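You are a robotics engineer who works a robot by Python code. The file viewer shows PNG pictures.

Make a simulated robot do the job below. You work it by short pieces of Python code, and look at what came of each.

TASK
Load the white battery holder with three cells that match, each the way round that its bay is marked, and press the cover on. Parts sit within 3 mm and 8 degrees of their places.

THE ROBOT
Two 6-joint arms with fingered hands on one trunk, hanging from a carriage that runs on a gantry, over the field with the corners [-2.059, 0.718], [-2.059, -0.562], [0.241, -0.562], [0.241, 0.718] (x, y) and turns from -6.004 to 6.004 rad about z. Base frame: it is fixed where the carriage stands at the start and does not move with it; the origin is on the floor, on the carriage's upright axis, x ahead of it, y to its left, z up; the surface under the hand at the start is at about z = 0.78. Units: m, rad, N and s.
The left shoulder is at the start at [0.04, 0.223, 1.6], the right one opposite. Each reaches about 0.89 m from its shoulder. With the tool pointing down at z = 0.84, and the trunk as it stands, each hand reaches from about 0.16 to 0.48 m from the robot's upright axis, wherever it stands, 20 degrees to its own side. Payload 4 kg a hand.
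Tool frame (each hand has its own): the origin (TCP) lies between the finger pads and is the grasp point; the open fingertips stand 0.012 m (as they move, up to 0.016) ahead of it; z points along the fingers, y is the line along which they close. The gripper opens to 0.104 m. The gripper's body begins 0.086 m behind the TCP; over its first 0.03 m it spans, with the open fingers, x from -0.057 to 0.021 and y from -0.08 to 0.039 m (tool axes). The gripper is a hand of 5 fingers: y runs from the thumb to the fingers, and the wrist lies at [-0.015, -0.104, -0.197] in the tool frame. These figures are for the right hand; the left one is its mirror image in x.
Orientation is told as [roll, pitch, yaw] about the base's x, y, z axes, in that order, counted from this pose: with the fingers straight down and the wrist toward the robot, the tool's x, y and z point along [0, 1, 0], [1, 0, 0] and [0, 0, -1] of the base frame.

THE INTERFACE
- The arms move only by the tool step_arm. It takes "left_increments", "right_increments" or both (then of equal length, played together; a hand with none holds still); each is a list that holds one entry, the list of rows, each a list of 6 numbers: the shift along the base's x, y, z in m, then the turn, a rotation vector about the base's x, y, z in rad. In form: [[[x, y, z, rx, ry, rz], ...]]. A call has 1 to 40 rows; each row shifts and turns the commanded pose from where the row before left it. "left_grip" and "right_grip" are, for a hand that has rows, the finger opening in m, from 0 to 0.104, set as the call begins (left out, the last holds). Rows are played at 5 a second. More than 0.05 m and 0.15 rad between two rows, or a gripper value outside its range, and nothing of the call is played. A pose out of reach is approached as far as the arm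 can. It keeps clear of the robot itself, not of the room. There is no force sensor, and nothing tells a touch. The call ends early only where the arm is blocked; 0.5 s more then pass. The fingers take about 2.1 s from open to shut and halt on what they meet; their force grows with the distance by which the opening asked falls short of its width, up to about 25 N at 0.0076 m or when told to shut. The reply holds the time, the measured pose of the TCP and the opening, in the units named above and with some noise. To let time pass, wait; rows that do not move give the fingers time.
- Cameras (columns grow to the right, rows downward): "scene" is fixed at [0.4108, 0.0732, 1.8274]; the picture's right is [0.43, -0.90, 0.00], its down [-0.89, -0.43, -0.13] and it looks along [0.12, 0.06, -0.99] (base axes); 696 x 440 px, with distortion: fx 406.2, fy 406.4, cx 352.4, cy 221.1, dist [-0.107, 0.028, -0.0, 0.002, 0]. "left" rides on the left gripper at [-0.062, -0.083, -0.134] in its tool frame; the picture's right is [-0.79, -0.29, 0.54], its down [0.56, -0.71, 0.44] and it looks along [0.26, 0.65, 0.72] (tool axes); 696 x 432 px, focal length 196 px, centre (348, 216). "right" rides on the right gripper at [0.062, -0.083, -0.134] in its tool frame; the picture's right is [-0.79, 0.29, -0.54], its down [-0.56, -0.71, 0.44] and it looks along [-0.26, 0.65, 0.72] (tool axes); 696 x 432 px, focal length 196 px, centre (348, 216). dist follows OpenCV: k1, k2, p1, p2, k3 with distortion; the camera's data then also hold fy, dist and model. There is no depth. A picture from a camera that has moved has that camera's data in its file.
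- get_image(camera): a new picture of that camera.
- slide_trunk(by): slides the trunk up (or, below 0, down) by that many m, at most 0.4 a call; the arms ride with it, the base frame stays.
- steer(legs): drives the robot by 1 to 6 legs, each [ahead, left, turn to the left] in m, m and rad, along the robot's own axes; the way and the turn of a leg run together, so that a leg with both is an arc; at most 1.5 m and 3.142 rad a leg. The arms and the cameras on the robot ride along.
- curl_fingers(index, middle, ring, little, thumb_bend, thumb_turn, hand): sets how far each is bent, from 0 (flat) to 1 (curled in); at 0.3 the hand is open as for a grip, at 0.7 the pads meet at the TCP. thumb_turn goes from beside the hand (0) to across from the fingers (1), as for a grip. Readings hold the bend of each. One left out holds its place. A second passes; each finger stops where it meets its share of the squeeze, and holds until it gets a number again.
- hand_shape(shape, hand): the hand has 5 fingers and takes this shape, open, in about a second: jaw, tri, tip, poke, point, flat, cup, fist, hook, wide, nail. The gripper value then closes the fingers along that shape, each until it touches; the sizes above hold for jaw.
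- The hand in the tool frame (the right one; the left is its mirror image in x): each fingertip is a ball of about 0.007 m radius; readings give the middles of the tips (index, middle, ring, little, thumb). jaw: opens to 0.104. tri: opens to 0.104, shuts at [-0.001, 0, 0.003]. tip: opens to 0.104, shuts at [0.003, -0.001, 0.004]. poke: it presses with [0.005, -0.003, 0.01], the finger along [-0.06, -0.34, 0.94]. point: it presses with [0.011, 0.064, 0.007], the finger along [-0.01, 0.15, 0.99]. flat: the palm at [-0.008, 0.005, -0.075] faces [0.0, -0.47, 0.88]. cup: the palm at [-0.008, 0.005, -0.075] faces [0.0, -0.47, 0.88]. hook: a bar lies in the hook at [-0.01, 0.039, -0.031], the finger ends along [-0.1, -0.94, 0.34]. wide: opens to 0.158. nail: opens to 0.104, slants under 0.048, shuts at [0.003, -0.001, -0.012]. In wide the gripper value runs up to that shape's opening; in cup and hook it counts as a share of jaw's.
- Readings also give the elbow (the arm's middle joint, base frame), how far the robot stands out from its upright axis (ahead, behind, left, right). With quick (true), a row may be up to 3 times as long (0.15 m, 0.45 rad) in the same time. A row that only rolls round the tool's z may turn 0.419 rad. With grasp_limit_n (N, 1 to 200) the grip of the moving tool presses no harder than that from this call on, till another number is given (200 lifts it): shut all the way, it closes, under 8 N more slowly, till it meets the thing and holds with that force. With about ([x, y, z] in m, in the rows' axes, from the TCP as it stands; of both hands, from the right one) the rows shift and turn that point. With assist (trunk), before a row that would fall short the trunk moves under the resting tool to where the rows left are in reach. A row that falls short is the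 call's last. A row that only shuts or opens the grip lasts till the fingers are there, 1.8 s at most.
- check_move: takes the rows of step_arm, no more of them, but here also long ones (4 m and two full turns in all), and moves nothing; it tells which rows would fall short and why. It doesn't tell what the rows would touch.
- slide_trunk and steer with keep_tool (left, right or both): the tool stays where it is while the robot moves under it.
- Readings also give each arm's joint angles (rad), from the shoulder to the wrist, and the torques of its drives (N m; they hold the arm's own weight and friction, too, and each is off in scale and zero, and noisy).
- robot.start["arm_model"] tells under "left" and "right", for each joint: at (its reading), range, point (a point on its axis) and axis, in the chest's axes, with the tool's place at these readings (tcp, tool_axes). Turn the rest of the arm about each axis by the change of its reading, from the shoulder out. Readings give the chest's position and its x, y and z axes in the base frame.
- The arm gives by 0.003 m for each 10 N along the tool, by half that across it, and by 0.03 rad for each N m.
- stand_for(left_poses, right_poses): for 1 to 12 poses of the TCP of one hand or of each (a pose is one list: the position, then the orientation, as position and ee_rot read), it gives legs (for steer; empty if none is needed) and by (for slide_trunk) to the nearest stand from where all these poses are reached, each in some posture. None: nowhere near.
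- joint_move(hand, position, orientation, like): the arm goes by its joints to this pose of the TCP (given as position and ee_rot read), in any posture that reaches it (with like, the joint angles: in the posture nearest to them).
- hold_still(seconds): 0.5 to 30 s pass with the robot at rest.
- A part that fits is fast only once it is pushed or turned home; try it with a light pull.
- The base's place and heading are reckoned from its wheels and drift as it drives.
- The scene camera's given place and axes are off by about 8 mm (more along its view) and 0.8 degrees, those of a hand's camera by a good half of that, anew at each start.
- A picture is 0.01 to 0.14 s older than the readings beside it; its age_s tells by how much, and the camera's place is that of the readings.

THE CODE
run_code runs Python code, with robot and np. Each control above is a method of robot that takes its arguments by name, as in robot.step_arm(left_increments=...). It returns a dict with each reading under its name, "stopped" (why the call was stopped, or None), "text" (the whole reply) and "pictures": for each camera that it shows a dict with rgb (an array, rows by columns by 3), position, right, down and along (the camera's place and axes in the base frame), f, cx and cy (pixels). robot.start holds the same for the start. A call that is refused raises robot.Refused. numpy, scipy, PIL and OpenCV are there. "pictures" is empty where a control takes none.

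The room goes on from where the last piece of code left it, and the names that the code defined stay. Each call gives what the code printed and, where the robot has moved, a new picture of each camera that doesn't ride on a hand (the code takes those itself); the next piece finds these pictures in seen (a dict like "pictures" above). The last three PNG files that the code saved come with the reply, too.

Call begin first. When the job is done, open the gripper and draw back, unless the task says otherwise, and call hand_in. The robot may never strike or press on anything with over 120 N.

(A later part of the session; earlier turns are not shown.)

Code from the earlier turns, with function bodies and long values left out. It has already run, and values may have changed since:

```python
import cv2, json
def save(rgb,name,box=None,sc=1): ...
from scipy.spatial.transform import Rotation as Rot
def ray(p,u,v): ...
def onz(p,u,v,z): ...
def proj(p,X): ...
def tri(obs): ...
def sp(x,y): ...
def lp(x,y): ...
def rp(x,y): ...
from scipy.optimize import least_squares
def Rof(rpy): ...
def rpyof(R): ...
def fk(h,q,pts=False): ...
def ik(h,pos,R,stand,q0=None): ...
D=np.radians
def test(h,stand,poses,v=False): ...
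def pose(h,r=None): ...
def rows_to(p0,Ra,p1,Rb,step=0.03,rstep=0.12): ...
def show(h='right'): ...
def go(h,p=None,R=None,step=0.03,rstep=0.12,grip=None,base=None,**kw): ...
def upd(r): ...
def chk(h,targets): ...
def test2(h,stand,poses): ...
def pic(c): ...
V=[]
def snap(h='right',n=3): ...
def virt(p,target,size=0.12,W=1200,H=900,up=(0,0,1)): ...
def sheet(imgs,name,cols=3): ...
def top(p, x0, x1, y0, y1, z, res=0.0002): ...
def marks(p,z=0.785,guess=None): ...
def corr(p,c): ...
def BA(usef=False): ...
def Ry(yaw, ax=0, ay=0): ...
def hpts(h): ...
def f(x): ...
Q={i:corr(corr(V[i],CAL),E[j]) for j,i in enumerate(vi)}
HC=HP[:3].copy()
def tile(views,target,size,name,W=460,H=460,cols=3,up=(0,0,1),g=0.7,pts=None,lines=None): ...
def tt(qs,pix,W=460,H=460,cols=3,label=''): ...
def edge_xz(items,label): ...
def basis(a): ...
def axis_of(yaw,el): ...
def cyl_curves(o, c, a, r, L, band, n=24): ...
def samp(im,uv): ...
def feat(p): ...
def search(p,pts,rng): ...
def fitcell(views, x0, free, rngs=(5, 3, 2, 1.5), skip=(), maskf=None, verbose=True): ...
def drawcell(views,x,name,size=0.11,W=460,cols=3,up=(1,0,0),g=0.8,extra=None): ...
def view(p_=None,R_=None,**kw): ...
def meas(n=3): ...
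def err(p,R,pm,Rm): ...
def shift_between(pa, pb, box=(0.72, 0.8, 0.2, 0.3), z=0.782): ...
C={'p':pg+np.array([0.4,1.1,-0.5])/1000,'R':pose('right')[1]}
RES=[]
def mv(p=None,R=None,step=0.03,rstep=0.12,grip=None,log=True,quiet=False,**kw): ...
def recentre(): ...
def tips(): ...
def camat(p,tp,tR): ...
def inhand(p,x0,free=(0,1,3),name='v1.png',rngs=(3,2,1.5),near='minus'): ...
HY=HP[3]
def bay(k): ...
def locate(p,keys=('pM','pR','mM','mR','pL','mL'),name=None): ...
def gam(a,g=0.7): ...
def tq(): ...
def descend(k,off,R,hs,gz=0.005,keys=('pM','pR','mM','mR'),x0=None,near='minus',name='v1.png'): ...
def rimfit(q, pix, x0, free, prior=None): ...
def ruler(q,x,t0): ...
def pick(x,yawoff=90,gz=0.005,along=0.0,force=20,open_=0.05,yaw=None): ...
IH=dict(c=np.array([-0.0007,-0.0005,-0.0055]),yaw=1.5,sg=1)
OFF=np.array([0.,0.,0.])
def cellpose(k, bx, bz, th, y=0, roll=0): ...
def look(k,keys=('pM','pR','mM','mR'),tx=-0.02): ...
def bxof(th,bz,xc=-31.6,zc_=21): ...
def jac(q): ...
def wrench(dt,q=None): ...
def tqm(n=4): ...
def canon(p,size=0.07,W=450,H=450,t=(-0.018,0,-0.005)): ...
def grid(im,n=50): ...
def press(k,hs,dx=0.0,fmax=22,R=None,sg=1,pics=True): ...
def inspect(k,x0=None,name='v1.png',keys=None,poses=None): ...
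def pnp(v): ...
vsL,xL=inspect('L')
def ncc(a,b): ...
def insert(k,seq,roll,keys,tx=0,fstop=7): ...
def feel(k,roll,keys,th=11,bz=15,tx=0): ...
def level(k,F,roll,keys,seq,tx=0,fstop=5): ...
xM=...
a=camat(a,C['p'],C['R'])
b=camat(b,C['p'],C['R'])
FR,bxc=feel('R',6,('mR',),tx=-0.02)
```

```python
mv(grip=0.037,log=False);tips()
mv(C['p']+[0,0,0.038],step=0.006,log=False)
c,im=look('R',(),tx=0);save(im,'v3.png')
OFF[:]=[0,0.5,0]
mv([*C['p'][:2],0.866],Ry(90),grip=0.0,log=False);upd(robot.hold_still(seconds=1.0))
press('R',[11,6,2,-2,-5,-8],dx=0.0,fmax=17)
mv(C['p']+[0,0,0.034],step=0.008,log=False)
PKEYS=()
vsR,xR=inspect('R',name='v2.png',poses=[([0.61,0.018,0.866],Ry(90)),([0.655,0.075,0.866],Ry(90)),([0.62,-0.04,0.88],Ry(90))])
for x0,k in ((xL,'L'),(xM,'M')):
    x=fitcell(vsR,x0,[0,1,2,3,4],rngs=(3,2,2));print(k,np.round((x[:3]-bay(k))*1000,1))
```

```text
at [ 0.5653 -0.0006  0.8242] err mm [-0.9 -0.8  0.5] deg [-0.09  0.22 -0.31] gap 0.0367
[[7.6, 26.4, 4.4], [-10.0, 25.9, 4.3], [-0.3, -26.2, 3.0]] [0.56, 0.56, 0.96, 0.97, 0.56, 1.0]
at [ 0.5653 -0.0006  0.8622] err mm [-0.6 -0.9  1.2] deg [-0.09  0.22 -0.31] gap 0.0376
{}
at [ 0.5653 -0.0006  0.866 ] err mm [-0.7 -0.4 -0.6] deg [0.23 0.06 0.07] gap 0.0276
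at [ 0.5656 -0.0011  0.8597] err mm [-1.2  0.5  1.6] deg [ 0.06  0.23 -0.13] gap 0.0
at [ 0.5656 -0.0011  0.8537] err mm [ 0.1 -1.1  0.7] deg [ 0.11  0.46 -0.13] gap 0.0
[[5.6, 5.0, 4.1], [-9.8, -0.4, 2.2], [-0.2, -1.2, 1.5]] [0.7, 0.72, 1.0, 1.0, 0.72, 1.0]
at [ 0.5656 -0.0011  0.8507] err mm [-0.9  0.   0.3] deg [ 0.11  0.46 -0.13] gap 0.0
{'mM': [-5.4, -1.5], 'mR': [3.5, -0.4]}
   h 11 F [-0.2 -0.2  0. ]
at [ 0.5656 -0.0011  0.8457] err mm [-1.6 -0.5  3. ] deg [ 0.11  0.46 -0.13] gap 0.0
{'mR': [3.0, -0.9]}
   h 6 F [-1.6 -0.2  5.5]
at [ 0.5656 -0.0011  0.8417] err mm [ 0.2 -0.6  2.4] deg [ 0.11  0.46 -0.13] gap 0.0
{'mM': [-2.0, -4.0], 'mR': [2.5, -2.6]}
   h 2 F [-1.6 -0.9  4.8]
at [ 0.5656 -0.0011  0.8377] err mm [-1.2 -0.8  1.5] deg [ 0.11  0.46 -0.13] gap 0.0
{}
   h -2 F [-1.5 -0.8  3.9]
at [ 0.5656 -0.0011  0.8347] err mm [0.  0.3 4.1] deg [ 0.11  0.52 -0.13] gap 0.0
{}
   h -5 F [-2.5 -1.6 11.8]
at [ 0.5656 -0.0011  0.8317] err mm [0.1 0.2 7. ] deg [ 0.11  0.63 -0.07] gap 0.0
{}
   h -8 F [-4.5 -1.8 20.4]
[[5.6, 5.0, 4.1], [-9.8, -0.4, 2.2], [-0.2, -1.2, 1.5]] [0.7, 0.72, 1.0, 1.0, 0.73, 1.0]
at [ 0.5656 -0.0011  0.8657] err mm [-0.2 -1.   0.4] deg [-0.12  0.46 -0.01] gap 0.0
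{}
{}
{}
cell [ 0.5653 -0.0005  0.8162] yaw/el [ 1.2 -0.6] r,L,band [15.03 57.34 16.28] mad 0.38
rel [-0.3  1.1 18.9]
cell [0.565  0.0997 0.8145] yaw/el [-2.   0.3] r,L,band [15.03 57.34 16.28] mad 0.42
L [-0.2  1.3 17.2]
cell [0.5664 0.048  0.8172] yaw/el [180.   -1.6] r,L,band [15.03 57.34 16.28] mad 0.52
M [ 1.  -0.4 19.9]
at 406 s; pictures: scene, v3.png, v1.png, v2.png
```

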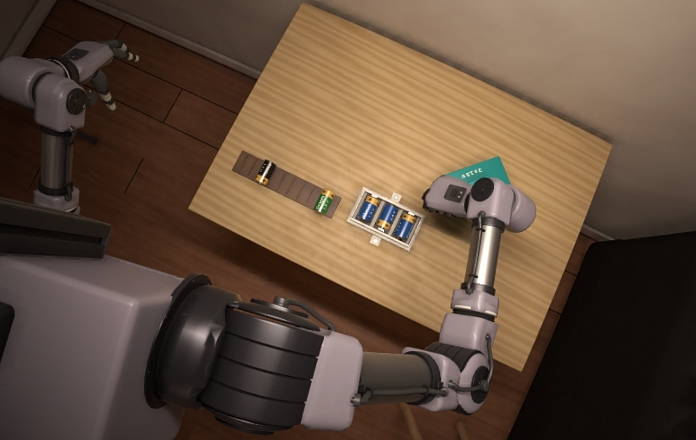

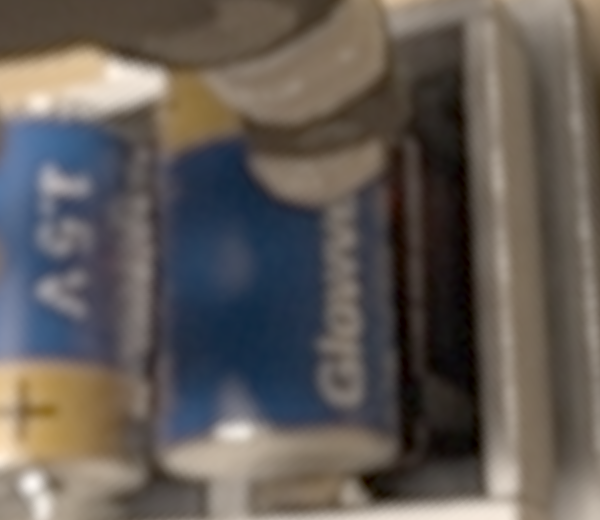

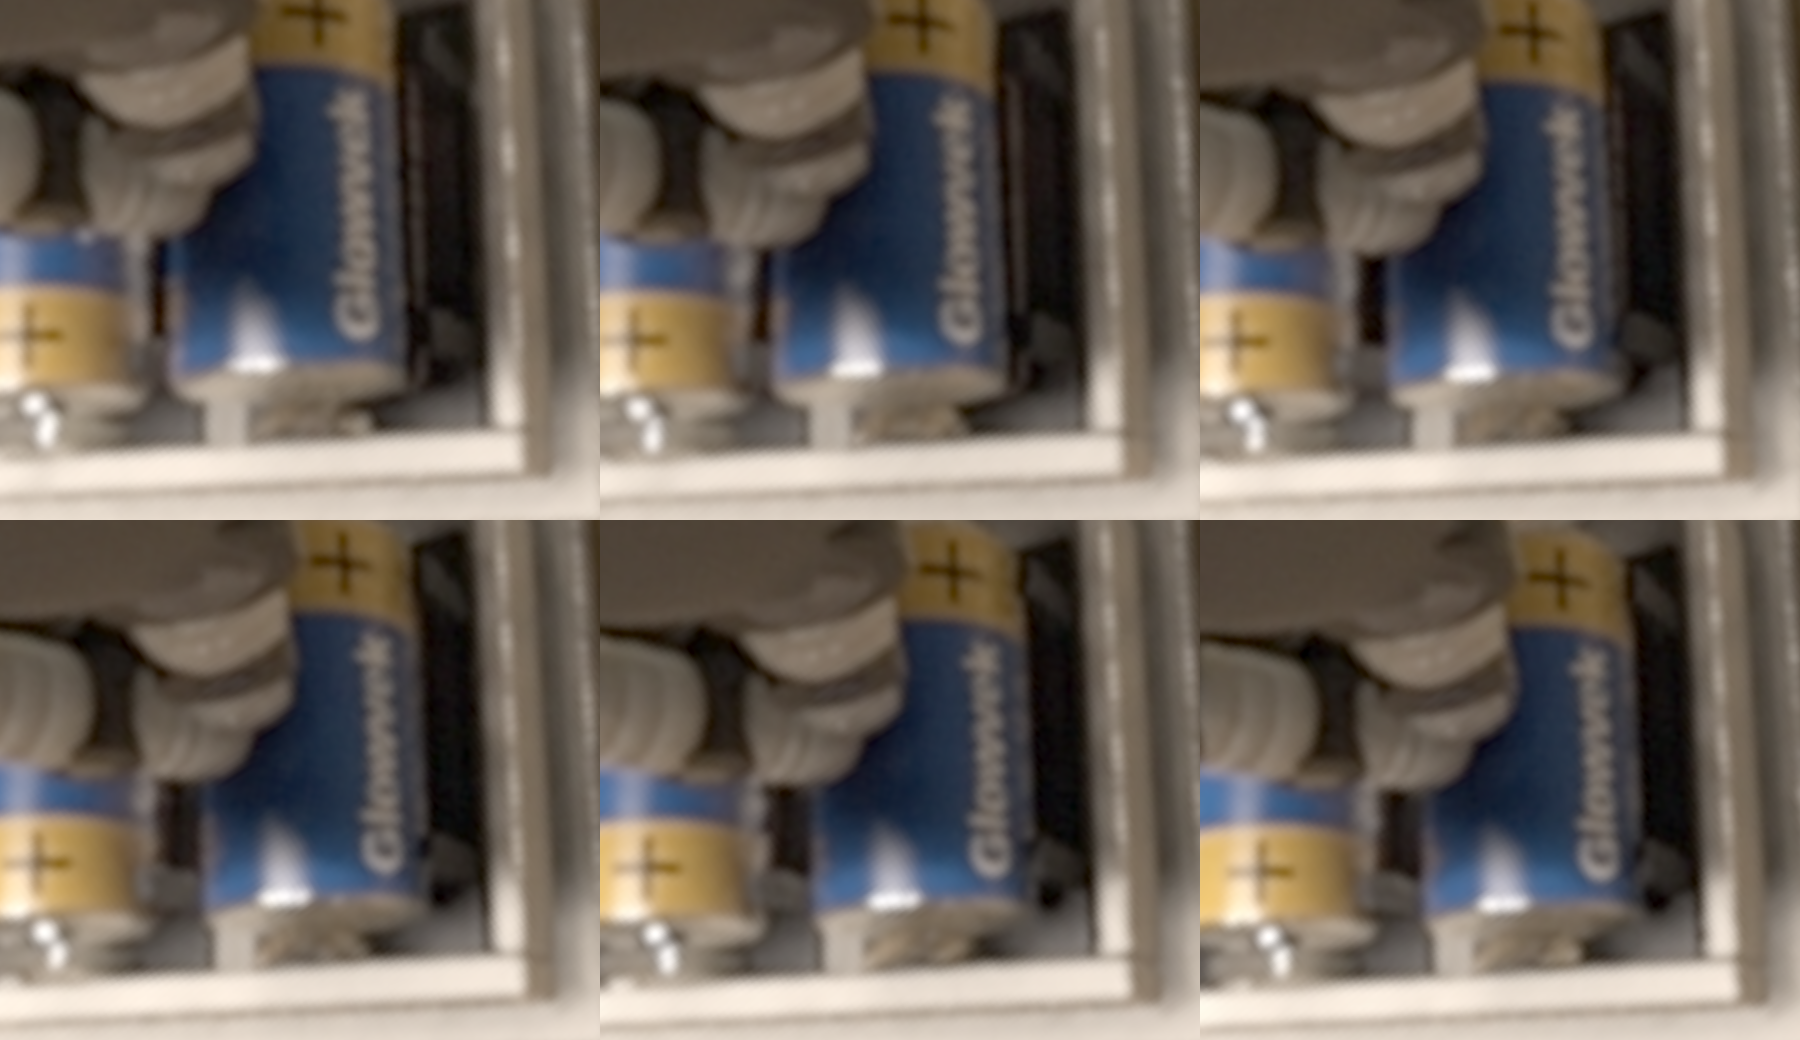

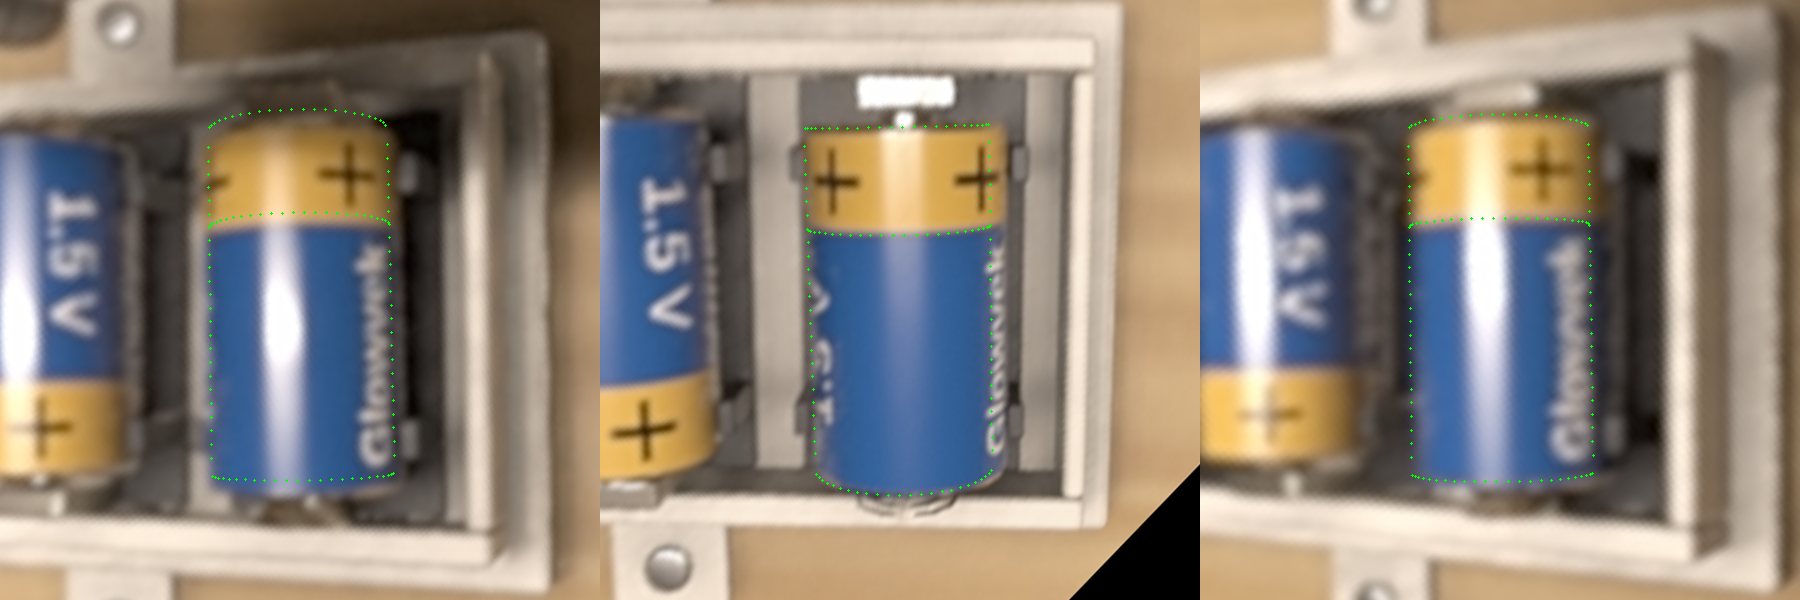

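```python
mv([0.62,-0.04,0.92],Ry(70),grip=0.05)
T=[([0.68,-0.19,0.90],Ry(30)),([0.77,-0.18,0.90],Ry(45)),([0.83,-0.12,0.91],Ry(60)),([0.80,-0.04,0.91],Ry(75)),([0.73,-0.08,0.91],Ry(60)),([0.66,-0.12,0.90],Ry(50))]
chk('right',T)
```

```text
at [ 0.62 -0.04  0.92] err mm [ 1.6 -1.2  1.2] deg [-0.01  0.13 -0.16] gap 0.0469
right hand would fall short: row 3 (row 3: the arm is stretched; short by 0.01 m and 0.035 rad; another posture of the arm reaches the last pose; with assist the robot looks for a place from which the rows are in reach)
right fingertips at the last pose, as now bent (base frame): [[0.673, -0.09, 0.895], [0.686, -0.101, 0.895], [0.674, -0.142, 0.955], [0.684, -0.154, 0.961], [0.638, -0.144, 0.896]]
at 407 s; pictures: scene
```

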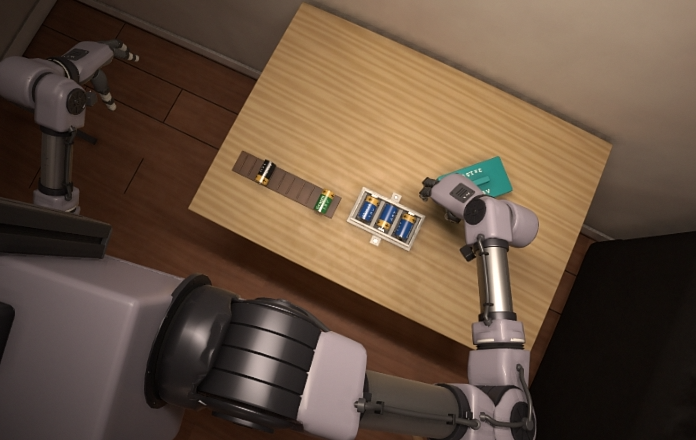

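```python
T=[([0.68,-0.16,0.92],Ry(35)),([0.76,-0.17,0.92],Ry(35)),([0.80,-0.10,0.92],Ry(50)),([0.80,-0.04,0.92],Ry(70)),([0.74,-0.07,0.92],Ry(70))]
chk('right',T)
CV=[]
for p_,R_ in T:
    mv(p_,R_);v=view();v2=camat(v,C['p'],C['R']);q=dict(v2)
    q['position']=(v['position']+v2['position'])/2
    B=Rot.from_matrix([np.c_[u['right'],u['down'],u['along']] for u in (v,v2)]).mean().as_matrix();q['right'],q['down'],q['along']=B.T
    CV.append(q)
qc=tile(CV+[Q[9]],[0.738,-0.118,0.82],0.26,'v1.png',W=600,H=600,up=(1,0,0),g=0.8)
```

```text
every row is in reach
right fingertips at the last pose, as now bent (base frame): [[0.742, -0.037, 0.915], [0.759, -0.043, 0.915], [0.76, -0.085, 0.975], [0.774, -0.093, 0.981], [0.727, -0.1, 0.916]]
at [ 0.68 -0.16  0.92] err mm [ 0.7 -2.1  1.4] deg [ 0.49 -0.01 -0.45] gap 0.0486
at [ 0.76 -0.17  0.92] err mm [ 1.5 -2.6  0.2] deg [ 0.22 -0.12 -0.34] gap 0.0486
at [ 0.8  -0.1   0.92] err mm [ 1.6 -2.4  0. ] deg [ 0.25 -0.06 -0.27] gap 0.0486
at [ 0.8  -0.04  0.92] err mm [-0.5 -1.4  1.4] deg [-0.09 -0.09  0.02] gap 0.0486
at [ 0.74 -0.07  0.92] err mm [ 0.2 -1.1 -1.4] deg [ 0.17  0.12 -0.16] gap 0.0486
at 416 s; pictures: scene, v1.png
```

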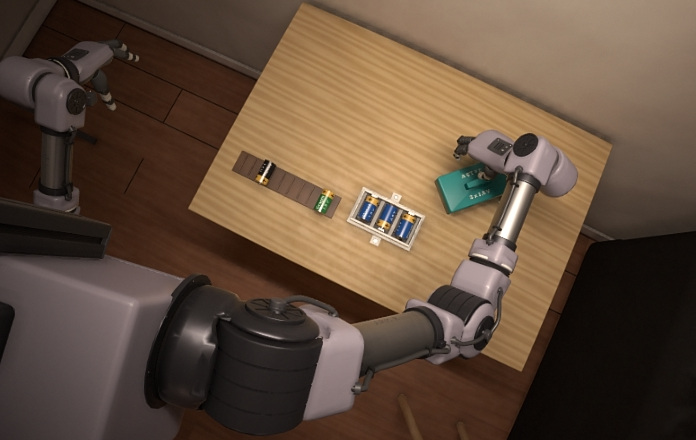

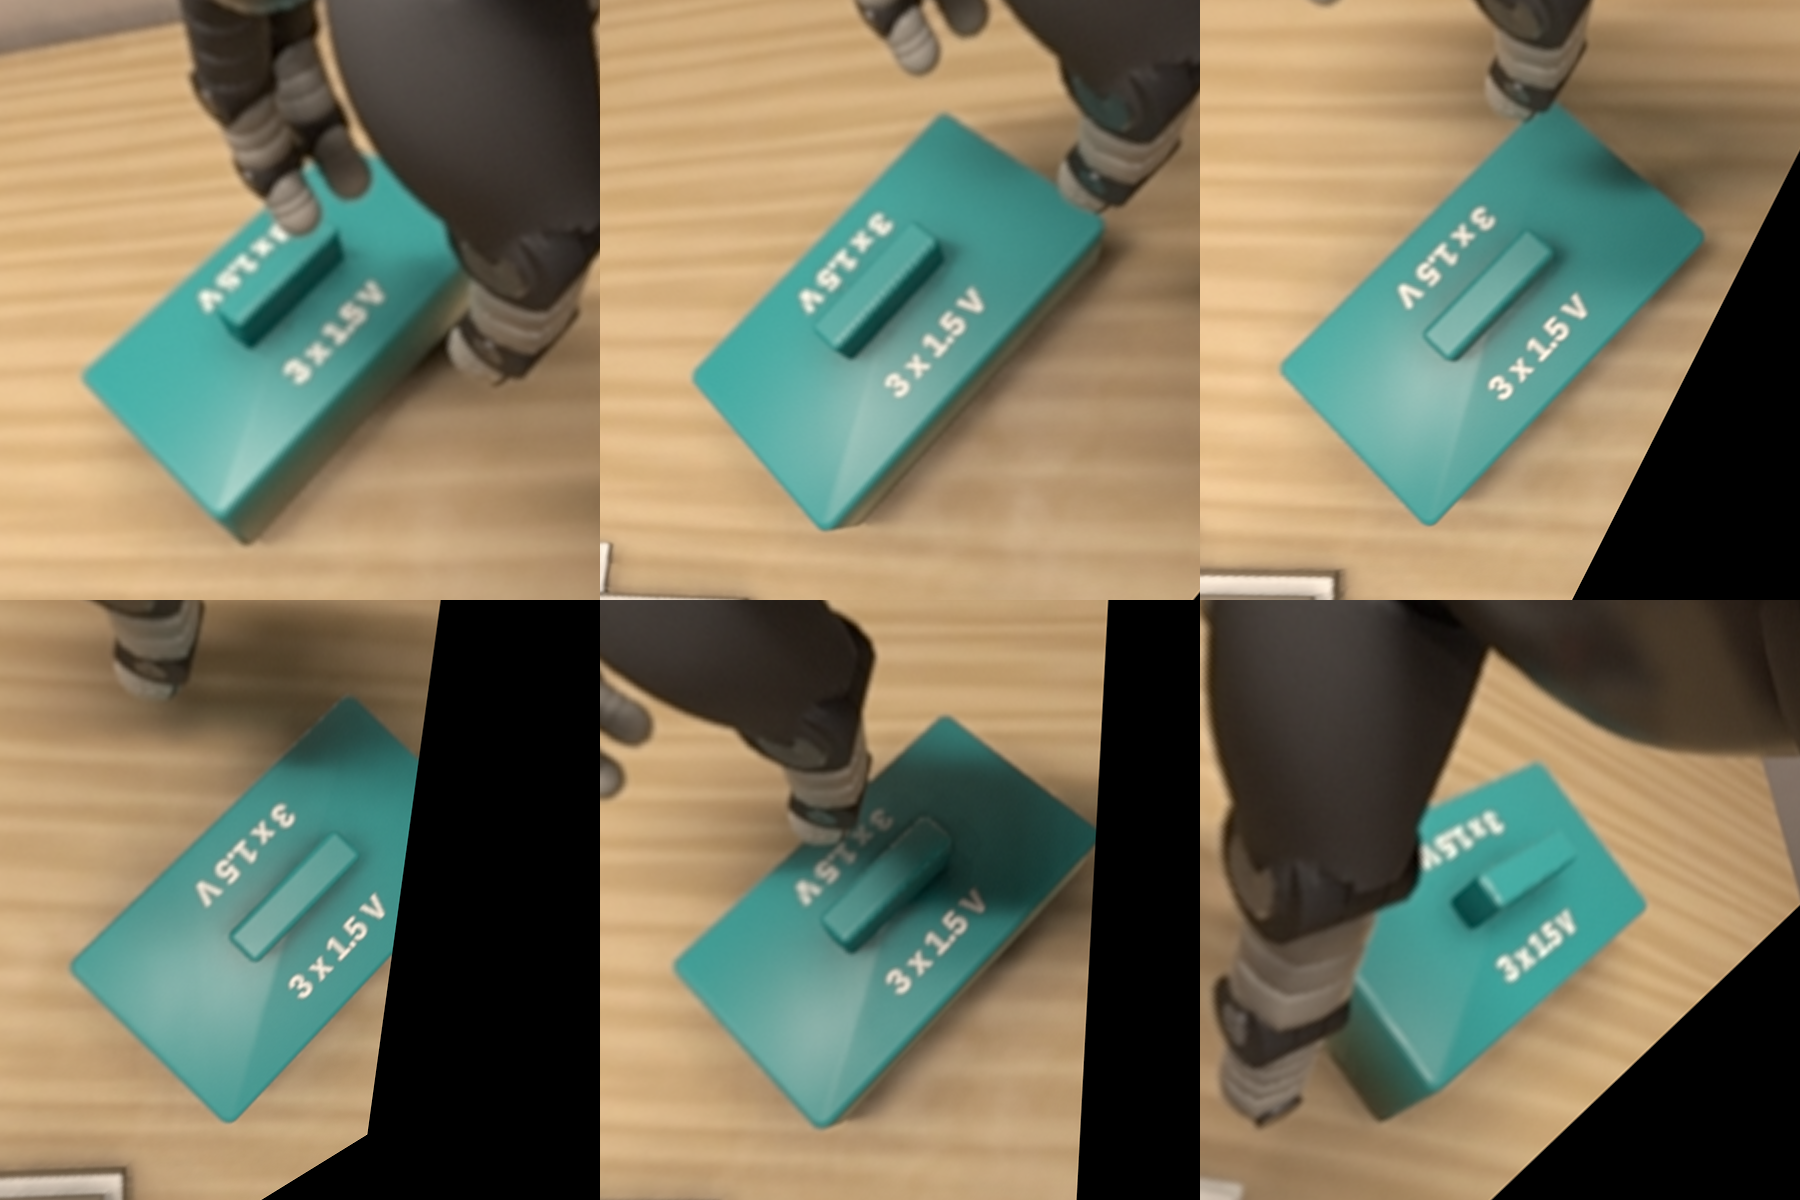

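```python
T6=lambda pix,l:tt(qc,pix,600,600,label=l)
A_=T6([(82,378),(692,378),(1279,369),(69,967),(672,967)],'corner A')
B_=T6([(945,112),(1555,102),(349,695),(946,714),(1538,761)],'corner B')
Cc=T6([(1105,228),(1706,236),(1098,833),(1648,906)],'corner C')
D_=T6([(222,517),(827,530),(1431,527),(229,1124),(822,1129),(1433,1088)],'corner D')
T6([(247,545),(864,526),(1383,1122)],'corner D bottom')
h1=T6([(815,329),(1423,336),(230,936),(822,921),(1482,876)],'handle1')
h2=T6([(917,223),(1531,229),(336,834),(925,818),(1563,830)],'handle2')
h3=T6([(940,243),(1553,250),(358,855),(949,838),(1577,850)],'handle3')
h4=T6([(838,351),(1447,359),(256,962),(845,945),(1499,902)],'handle4')
T6([(302,373),(899,383),(1502,386),(302,986),(900,981),(1508,970)],'text 3')
P4=np.array([A_,B_,Cc,D_]);print('centre',P4.mean(0),'sides',[np.linalg.norm(P4[i]-P4[(i+1)%4]) for i in range(4)])
print('dir',np.degrees(np.arctan2(*(B_-A_+Cc-D_)[[1,0]])),'handle',np.mean([h1,h2,h3,h4],0),np.linalg.norm(h1-h2),np.linalg.norm(h2-h3))
qh_=tile([Q[i] for i in (5,12,11,9,10,7)],HC+[0,0,0.005],0.23,'v1.png',W=800,H=500,cols=2,up=(1,0,0),g=1.1)
```

```text
corner A [ 0.7088 -0.022   0.8204] rel [143.4 -70.3  23.1] res 2.2
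corner B [ 0.8294 -0.1405  0.8229] rel [ 264.  -188.8   25.6] res 5.5
corner C [ 0.7636 -0.2046  0.8253] rel [ 198.2 -253.    28. ] res 6.5
corner D [ 0.6457 -0.0892  0.8231] rel [  80.3 -137.6   25.8] res 4.9
corner D bottom [ 0.6455 -0.0904  0.782 ] rel [  80.1 -138.8  -15.3] res 4.6
handle1 [ 0.7206 -0.0899  0.8488] rel [ 155.2 -138.3   51.5] res 4.0
handle2 [ 0.7611 -0.1304  0.8498] rel [ 195.7 -178.8   52.5] res 4.0
handle3 [ 0.7532 -0.139   0.8486] rel [ 187.7 -187.4   51.3] res 6.2
handle4 [ 0.7116 -0.099   0.8478] rel [ 146.2 -147.4   50.5] res 5.7
text 3 [ 0.7013 -0.1188  0.8241] rel [ 135.9 -167.2   26.8] res 2.0
centre [ 0.7369 -0.114   0.8229] sides [np.float64(0.16904774164740385), np.float64(0.09188775842959811), np.float64(0.16501502052451675), np.float64(0.09228585338760555)]
dir -44.44640904562055 handle [ 0.7366 -0.1146  0.8487] 0.057272994132021256 0.011797775730867132
at 416 s; pictures: v1.png
```

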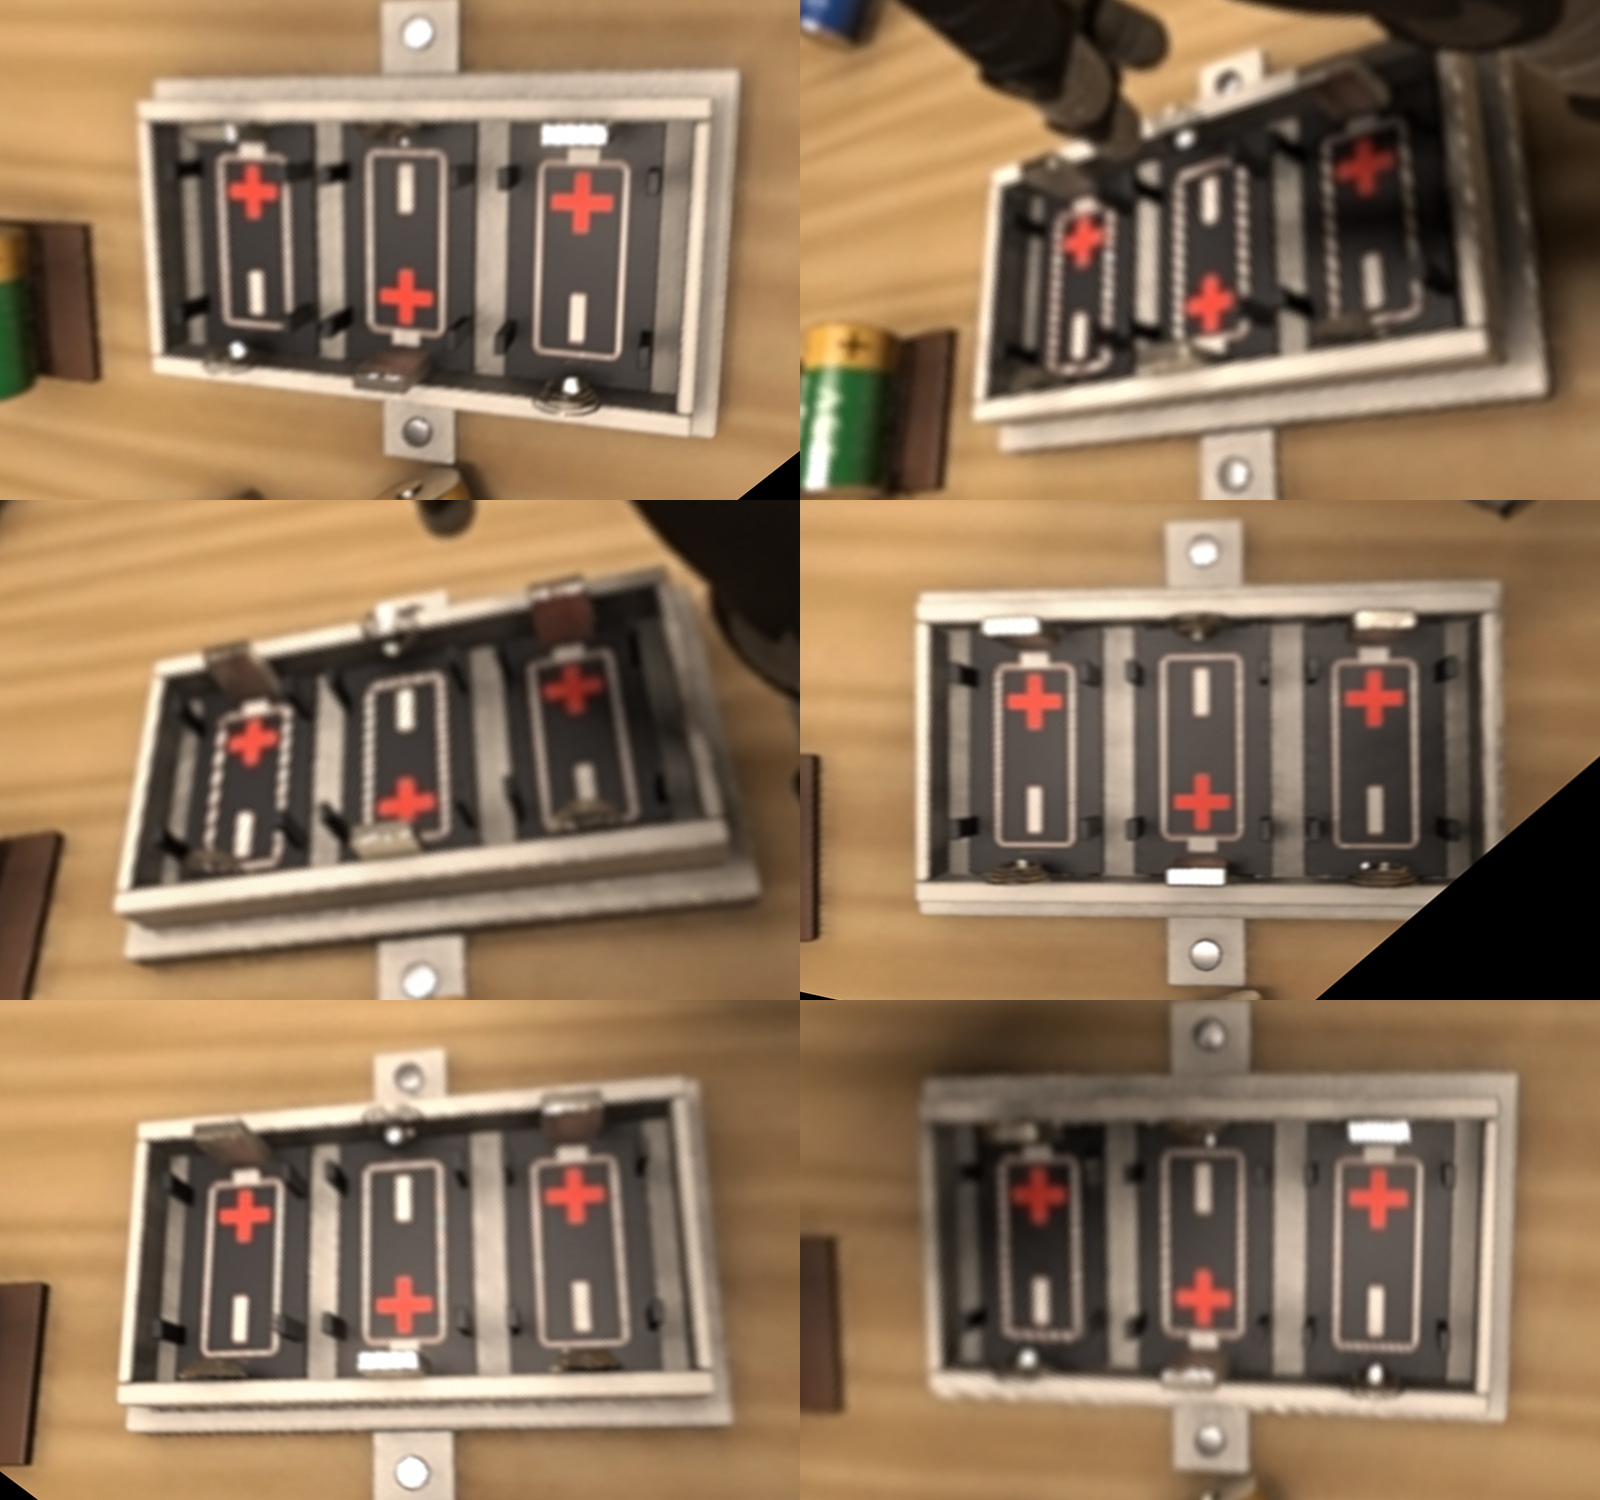

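```python
T8=lambda pix,l:tt(qh_,pix,800,500,2,label=l)
T8([(138,101),(992,173),(156,662),(918,603),(140,1124)],'rim far left')
T8([(712,98),(665,568),(1485,592),(685,1077),(1499,1097)],'rim far right')
T8([(153,372),(973,419),(115,911),(915,900),(118,1401)],'rim near left')
T8([(689,434),(1487,353),(726,841),(713,1391),(1487,1420)],'rim near right')
T8([(740,69),(1501,581),(699,1079),(1518,1073)],'ledge far right')
T8([(714,436),(1549,393),(760,897),(733,1422),(1505,1421)],'ledge near right')
T8([(1000,448),(125,958),(921,913),(127,1429)],'ledge near left')
T8([(155,80),(919,592),(923,1080)],'ledge far left')
```

```text
rim far left [0.6074 0.1287 0.8111] rel [42.  80.3 13.8] res 1.0
rim far right [ 0.6085 -0.032   0.8084] rel [ 43.1 -80.3  11.1] res 6.0
rim near left [0.5228 0.1285 0.8107] rel [-42.6  80.1  13.5] res 1.6
rim near right [ 0.523  -0.0324  0.8098] rel [-42.5 -80.8  12.5] res 4.5
ledge far right [ 0.6152 -0.039   0.7926] rel [ 49.8 -87.4  -4.7] res 1.2
ledge near right [ 0.5162 -0.0396  0.7901] rel [-49.2 -88.   -7.1] res 2.5
ledge near left [0.5159 0.1352 0.7921] rel [-49.5  86.8  -5.2] res 2.3
ledge far left [0.6147 0.1368 0.7911] rel [49.3 88.4 -6.1] res 1.1
at 416 s; pictures: none, as the robot has not moved
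```

```python
def seg(a,b,n=30,t0=0.08,t1=0.92): return np.array(a,float)+np.linspace(t0,t1,n)[:,None]*(np.array(b,float)-np.array(a,float))
def featrgb(p):
    q=dict(p);q['_f']=np.asarray(p['rgb'],float)*0.6;return q
def fitmodel(views,model,x0,free,scale,rngs=(3,2,1.5),prior=None,verbose=True):
    # model(x,view index) -> list of point arrays
    x=np.array(x0,float);free=list(free);views=[featrgb(p) for p in views];scale=np.array(scale,float)
    for rng in rngs:
        M=[[search(p,pts,rng) for pts in model(x,i)] for i,p in enumerate(views)]
        def f(z):
            y=x.copy();y[free]=z
            out=[((proj(p,pts)-e)*nn).sum(1)*w for i,p in enumerate(views) for pts,(e,nn,w) in zip(model(y,i),M[i])]
            if prior is not None: out.append(((y-np.array(x0))/np.array(prior))[free])
            return np.concatenate(out)
        r=least_squares(f,x[free],loss='cauchy',f_scale=0.5,x_scale=scale[free]);x[free]=r.x
    if verbose: print('mad',np.round(np.median(np.abs(r.fun[r.fun!=0])),2))
    return x
# cover frame: u across (short), v along (long), origin at the top's middle
def cov_pts(x,P):
    R=Rot.from_euler('xyz',[x[4],x[5],x[3]]).as_matrix();return np.array(P)@R.T+x[:3]
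def cov_model(x,i):
    a,b,H=x[6:9];o=CV[i]['position'];R=Rot.from_euler('xyz',[x[4],x[5],x[3]]).as_matrix();ol=R.T@(o-x[:3]);L=[]
    for s in (1,-1):
        z=-H if ol[0]*s>a+0.004 else -0.0007
        L.append(cov_pts(x,seg([s*a,-b,z],[s*a,b,z],40)))
        z=-H if ol[1]*s>b+0.004 else -0.0007
        L.append(cov_pts(x,seg([-a,s*b,z],[a,s*b,z],25)))
    return L
XC=fitmodel(CV,cov_model,[0.7369,-0.114,0.824,D(45.6),0,0,0.047,0.085,0.042],[0,1,3,6,7],[1e-3]*3+[.02]*3+[1e-3]*3,rngs=(4,3,2))
print(XC[:3],np.degrees(XC[3]),XC[6:])
out=[]
for i,p in enumerate(CV):
    q=virt(p,XC[:3],0.24,600,600,(1,0,0));im=np.ascontiguousarray(q['rgb'].astype(np.uint8))
    for pts in cov_model(XC,i):
        for uv in proj(q,pts): cv2.circle(im,(int(round(uv[0])),int(round(uv[1]))),1,(255,0,0),-1)
    out.append(im)
sheet(out,'v1.png',3)
yc=np.degrees(XC[3])
chk('right',[([*XC[:2],0.88],Ry(yc)),([*XC[:2],0.839],Ry(yc)),([*XC[:2],0.91],Ry(yc)),([*HC[:2],0.91],Ry(0)),([*HC[:2],0.84],Ry(0))])
print(ik('right',[*HC[:2],0.85],Ry(0),(0.214,0.3177,0.187,1.4207),q0=[-0.6,0.4,0,2,0.3,-0.8,0.3]))
```

```text
mad 0.26
[ 0.7369 -0.1145  0.824 ] 45.834129559152885 [0.047  0.0849 0.042 ]
every row is in reach
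right fingertips at the last pose, as now bent (base frame): [[0.597, 0.057, 0.838], [0.597, 0.039, 0.838], [0.558, 0.023, 0.898], [0.555, 0.007, 0.904], [0.532, 0.049, 0.839]]
(array([-0.5609,  0.1636,  0.    ,  1.9625, -0.0734, -0.778 ,  0.3549]), np.float64(1.9889189311524816e-11), np.float64(0.5507947396754678))
at 416 s; pictures: scene, v1.png
```

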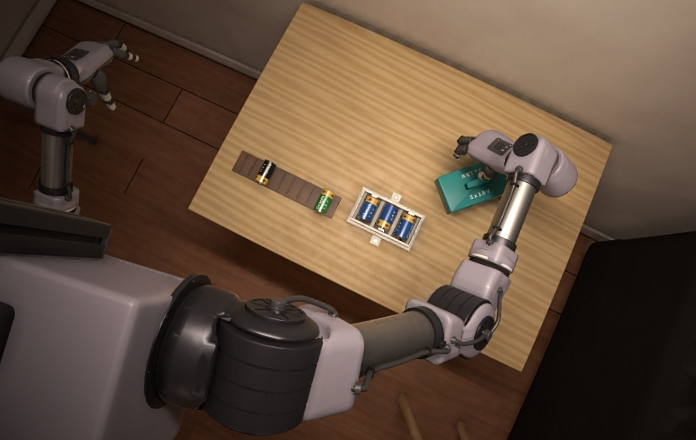

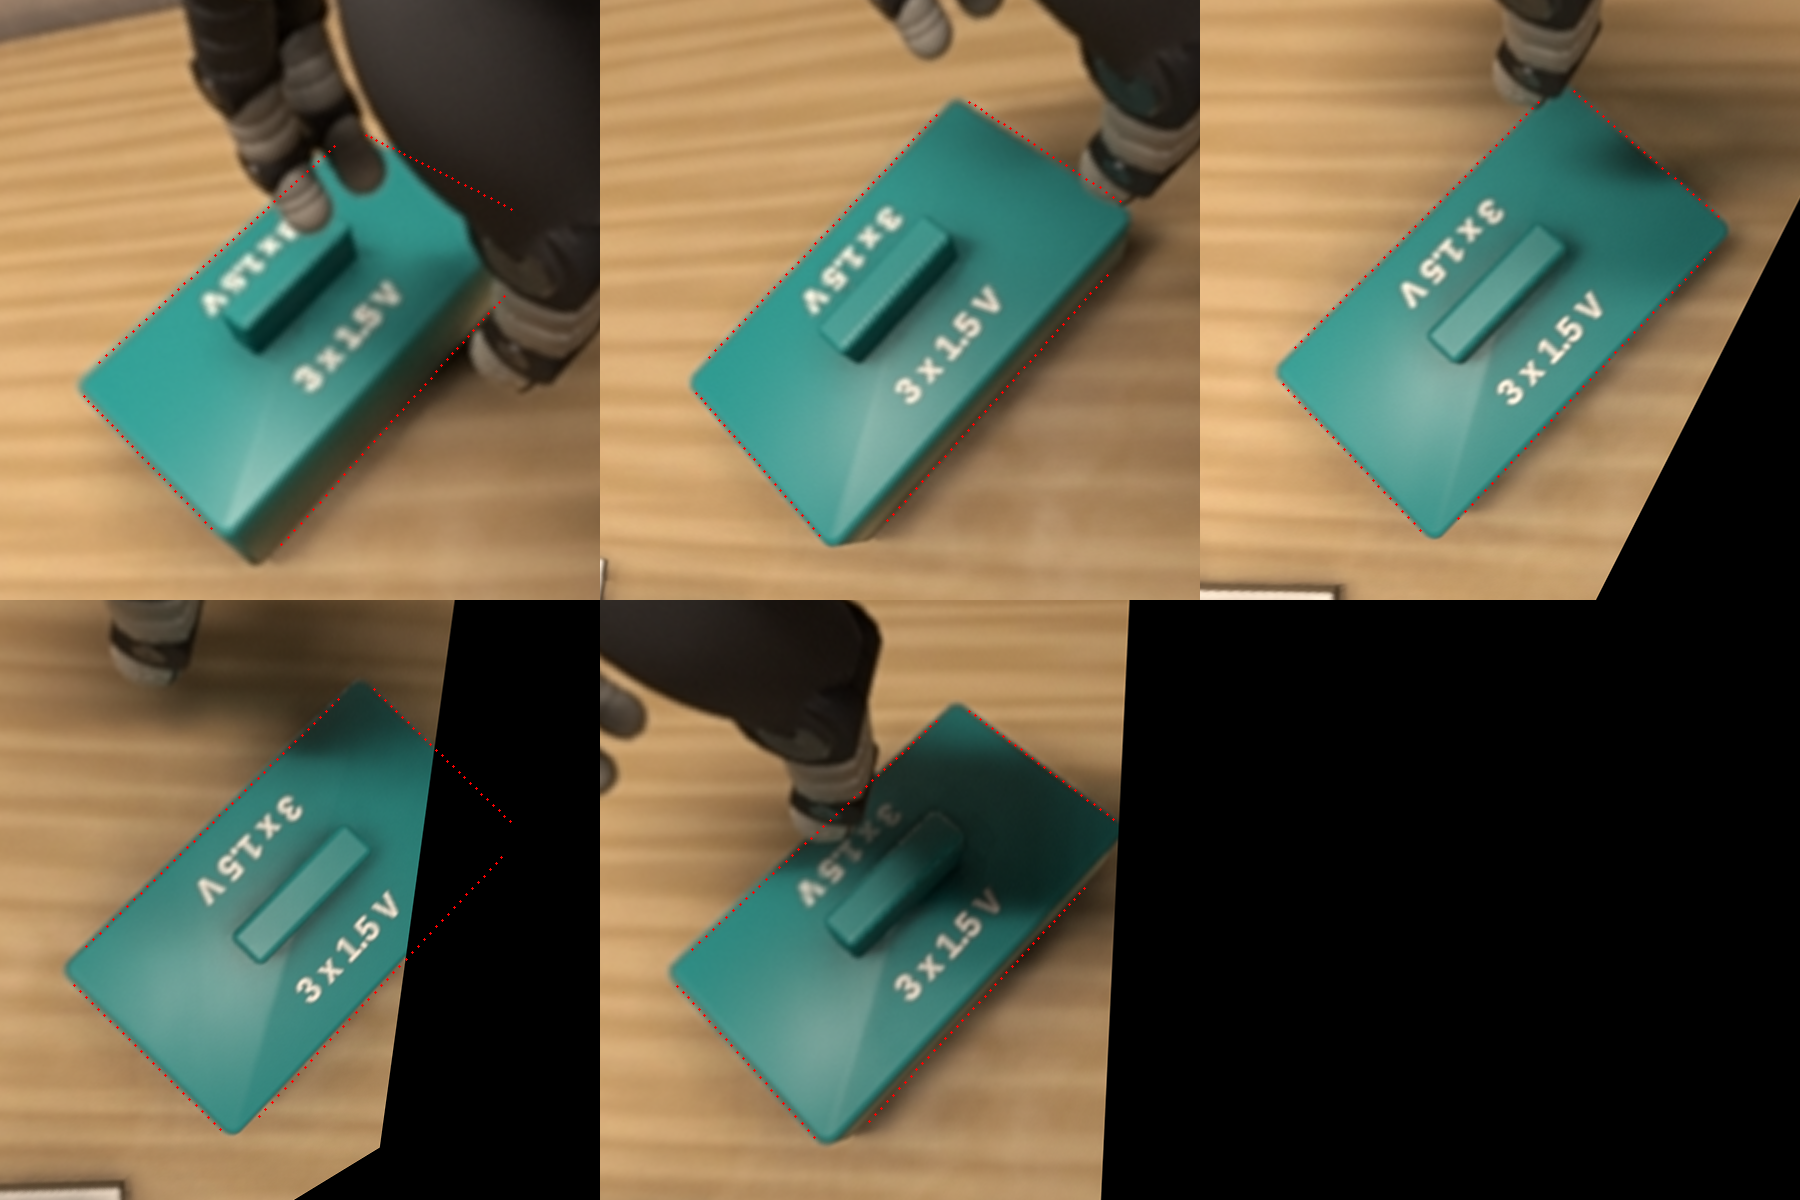

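```python
mv([0.65,0.0,0.91],Ry(30))
mv([0.58,0.0,0.88],Ry(15,0,-20));lo=view();lo=camat(lo,C['p'],C['R'])
mv([*HC[:2],0.90],Ry(np.degrees(HY)));a=view();a=camat(a,C['p'],C['R'])
mv([*HC[:2],0.868]);b=view();b=camat(b,C['p'],C['R'])
def hold_pts(x,P): return np.array(P)@Rot.from_euler('z',x[2]).as_matrix().T+[x[0],x[1],HC[2]]
def hold_model(x,i):
    a,b,z=0.0425,0.0804,0.0130;A,B,Z=0.0495,0.0876,-0.0045
    return [hold_pts(x,seg([-a,-b,z],[-a,b,z],40)),hold_pts(x,seg([-a,b,z],[a,b,z],25)),hold_pts(x,seg([a,-b,z],[a,b,z],40)),hold_pts(x,seg([-A,-B,Z],[-A,B,Z],40))]
def overlay(p,curves,target,size,W=900,H=700,g=0.9):
    q=virt(p,target,size,W,H,(1,0,0));im=np.ascontiguousarray(gam(q['rgb'],g).astype(np.uint8))
    for col,cs in curves:
        for pts in cs:
            for uv in proj(q,pts): cv2.circle(im,(int(round(uv[0])),int(round(uv[1]))),1,col,-1)
    return im
XH=np.array([*HC[:2],HY])
sheet([overlay(p,[((255,0,0),hold_model(XH,0))],HC,0.24) for p in (a,b)],'v1.png',2)
save(virt(lo,HC+[0,0,0.015],0.22,1300,800)['rgb'],'v2.png');print(lo['position'])
```

```text
at [0.65 0.   0.91] err mm [-0.8 -0.4  1.4] deg [-0.16  0.04 -0.15] gap 0.0486
!! right hand out of reach, approached as far as the arm can: row 4 (row 4: the arm can't take that pose from this posture; short by 0.004 m and 0.017 rad)
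right pos [ 0.5813 -0.0007  0.8801] rpy [ -5.2 -18.6  16.4] gap 0.0486 q [-0.72  0.44  0.    1.84 -0.27 -0.17  0.59] chest [0.2123, 0.3191, 1.4211]
Traceback (most recent call last):
  File "code76", line 2, in <module>
    mv([0.58,0.0,0.88],Ry(15,0,-20));lo=view();lo=camat(lo,C['p'],C['R'])
    ~~^^^^^^^^^^^^^^^^^^^^^^^^^^^^^^
  File "code30", line 10, in mv
    C['p'],C['R']=pose('right');RES.clear();show();raise RuntimeError(r['text'])
                                                   ^^^^^^^^^^^^^^^^^^^^^^^^^^^^^
RuntimeError: clock: 418.5
left_position: [0.5506, 0.6866, 1.0209]
left_ee_rot: [0.0, -0.001, 0.189]
left_finger_gap: 0.1038
left_shape: jaw
left_bend: [0.3, 0.3, 0.3, 0.3, 0.3, 0.98]
left_fingertips: [[-0.0104, 0.0584, 0.0032], [0.0103, 0.0596, 0.0043], [0.0306, 0.0587, 0.0], [0.0556, 0.0551, -0.0185], [-0.0008, -0.0583, 0.002]]
left_joint angles: [-0.175, 0.178, 0.0, 2.292, 0.122, -1.464, 0.119]
left_joint torques: [5.46, 2.49, 0.0, 7.76, -0.91, 0.7, 0.09]
left_elbow: [0.1713, 0.5991, 1.082]
right_position: [0.5813, -0.0007, 0.8801]
right_ee_rot: [-0.09, -0.324, 0.286]
right_finger_gap: 0.0486
right_shape: tri
right_bend: [0.51, 0.51, 0.95, 0.96, 0.53, 1.0]
right_fingertips: [[0.0081, 0.0322, 0.0041], [-0.0097, 0.0326, 0.003], [-0.0259, -0.0073, -0.0567], [-0.0415, -0.01, -0.0619], [0.0002, -0.0334, 0.0034]]
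right_joint angles: [-0.721, 0.443, 0.0, 1.845, -0.267, -0.166, 0.593]
right_joint torques: [-1.55, 6.3, -0.62, 4.73, -0.6, 0.77, 0.08]
right_elbow: [0.1429, -0.07, 1.168]
right hand out of reach, approached as far as the arm can: row 4 (row 4: the arm can't take that pose from this posture; short by 0.004 m and 0.017 rad)
right joints allow a turn about the tool's z of: [0.0, 0.0]
trunk travel left (down, up): [-0.593, 0.207]
robot x, y, heading: [0.2129, 0.3175, 0.184]
stands out: [0.477, 0.216, 0.362, 0.444]
chest position: [0.2123, 0.3191, 1.4211]
chest axes: [[0.9826, 0.1858, 0.0001], [-0.1858, 0.9826, 0.0001], [-0.0001, -0.0001, 1.0]]
at 418 s; pictures: scene
```

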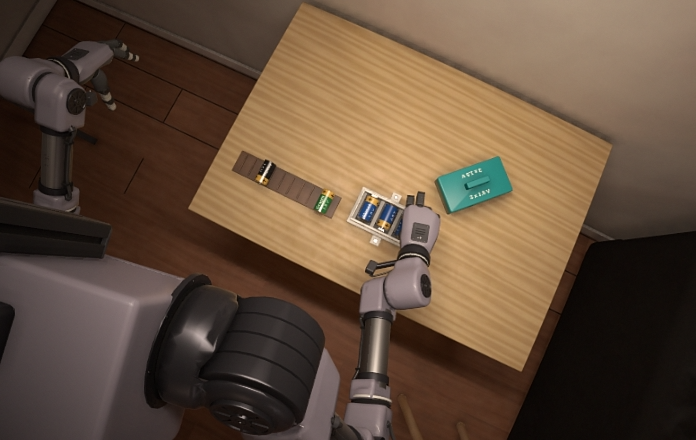

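```python
lo=view();show();C['p'],C['R']=pose('right');RES.clear()
mv([0.59,0.01,0.90],Ry(15,0,0),step=0.01,rstep=0.06)
mv([*HC[:2],0.90],Ry(np.degrees(HY)));a=view();mv([*HC[:2],0.885]);mv([*HC[:2],0.876]);mv([*HC[:2],0.868]);b=view();show()
recentre()
a=camat(a,C['p']+[0,0,0.032],C['R']);b=camat(b,C['p'],C['R'])
def hold_pts(x,P): return np.array(P)@Rot.from_euler('z',x[2]).as_matrix().T+[x[0],x[1],HC[2]]
def hold_model(x,i):
    a,b,z=0.0425,0.0804,0.0130;A,B,Z=0.0495,0.0876,-0.0045
    return [hold_pts(x,seg([-a,-b,z],[-a,b,z],40)),hold_pts(x,seg([-a,b,z],[a,b,z],25)),hold_pts(x,seg([a,-b,z],[a,b,z],40)),hold_pts(x,seg([-A,-B,Z],[-A,B,Z],40))]
def overlay(p,curves,target,size,W=900,H=700,g=0.9):
    q=virt(p,target,size,W,H,(1,0,0));im=np.ascontiguousarray(gam(q['rgb'],g).astype(np.uint8))
    for col,cs in curves:
        for pts in cs:
            for uv in proj(q,pts): cv2.circle(im,(int(round(uv[0])),int(round(uv[1]))),1,col,-1)
    return im
XH=np.array([*HC[:2],HY])
sheet([overlay(p,[((255,0,0),hold_model(XH,0))],HC,0.24) for p in (a,b)],'v1.png',2)
save(virt(lo,HC+[0,0,0.015],0.22,1300,800)['rgb'],'v2.png');print(lo['position'])
```

```text
right pos [ 0.5813 -0.0011  0.88  ] rpy [ -5.1 -18.4  16.4] gap 0.0486 q [-0.72  0.44  0.    1.84 -0.26 -0.17  0.59] chest [0.2122, 0.319, 1.4211]
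at [0.59 0.01 0.9 ] err mm [ 1.7 -0.4 -0.3] deg [ 0.11  0.03 -0.05] gap 0.0486
at [0.5654 0.0484 0.9   ] err mm [ 1.  -1.   0.2] deg [ 0.17 -0.06 -0.14] gap 0.0486
at [0.5654 0.0484 0.885 ] err mm [0.6 1.6 1.1] deg [ 0.23  0.06 -0.03] gap 0.0486
at [0.5654 0.0484 0.876 ] err mm [1.5 2.6 1.6] deg [ 0.23 -0.06 -0.03] gap 0.0486
at [0.5654 0.0484 0.868 ] err mm [1.4 1.1 1.3] deg [ 0.23 -0.06 -0.03] gap 0.0486
right pos [0.5667 0.0495 0.8694] rpy [0.2 0.1 0.2] gap 0.0486 q [-0.57  0.18  0.    2.03 -0.06 -0.83  0.35] chest [0.2122, 0.319, 1.4211]
recentre 5 [ 1.24   0.78   0.78   0.194 -0.018 -0.056] [0.3929 1.3151 0.7139 0.048  0.0523 0.0427]
[0.4471 0.0327 0.9767]
at 425 s; pictures: scene, v1.png, v2.png
```

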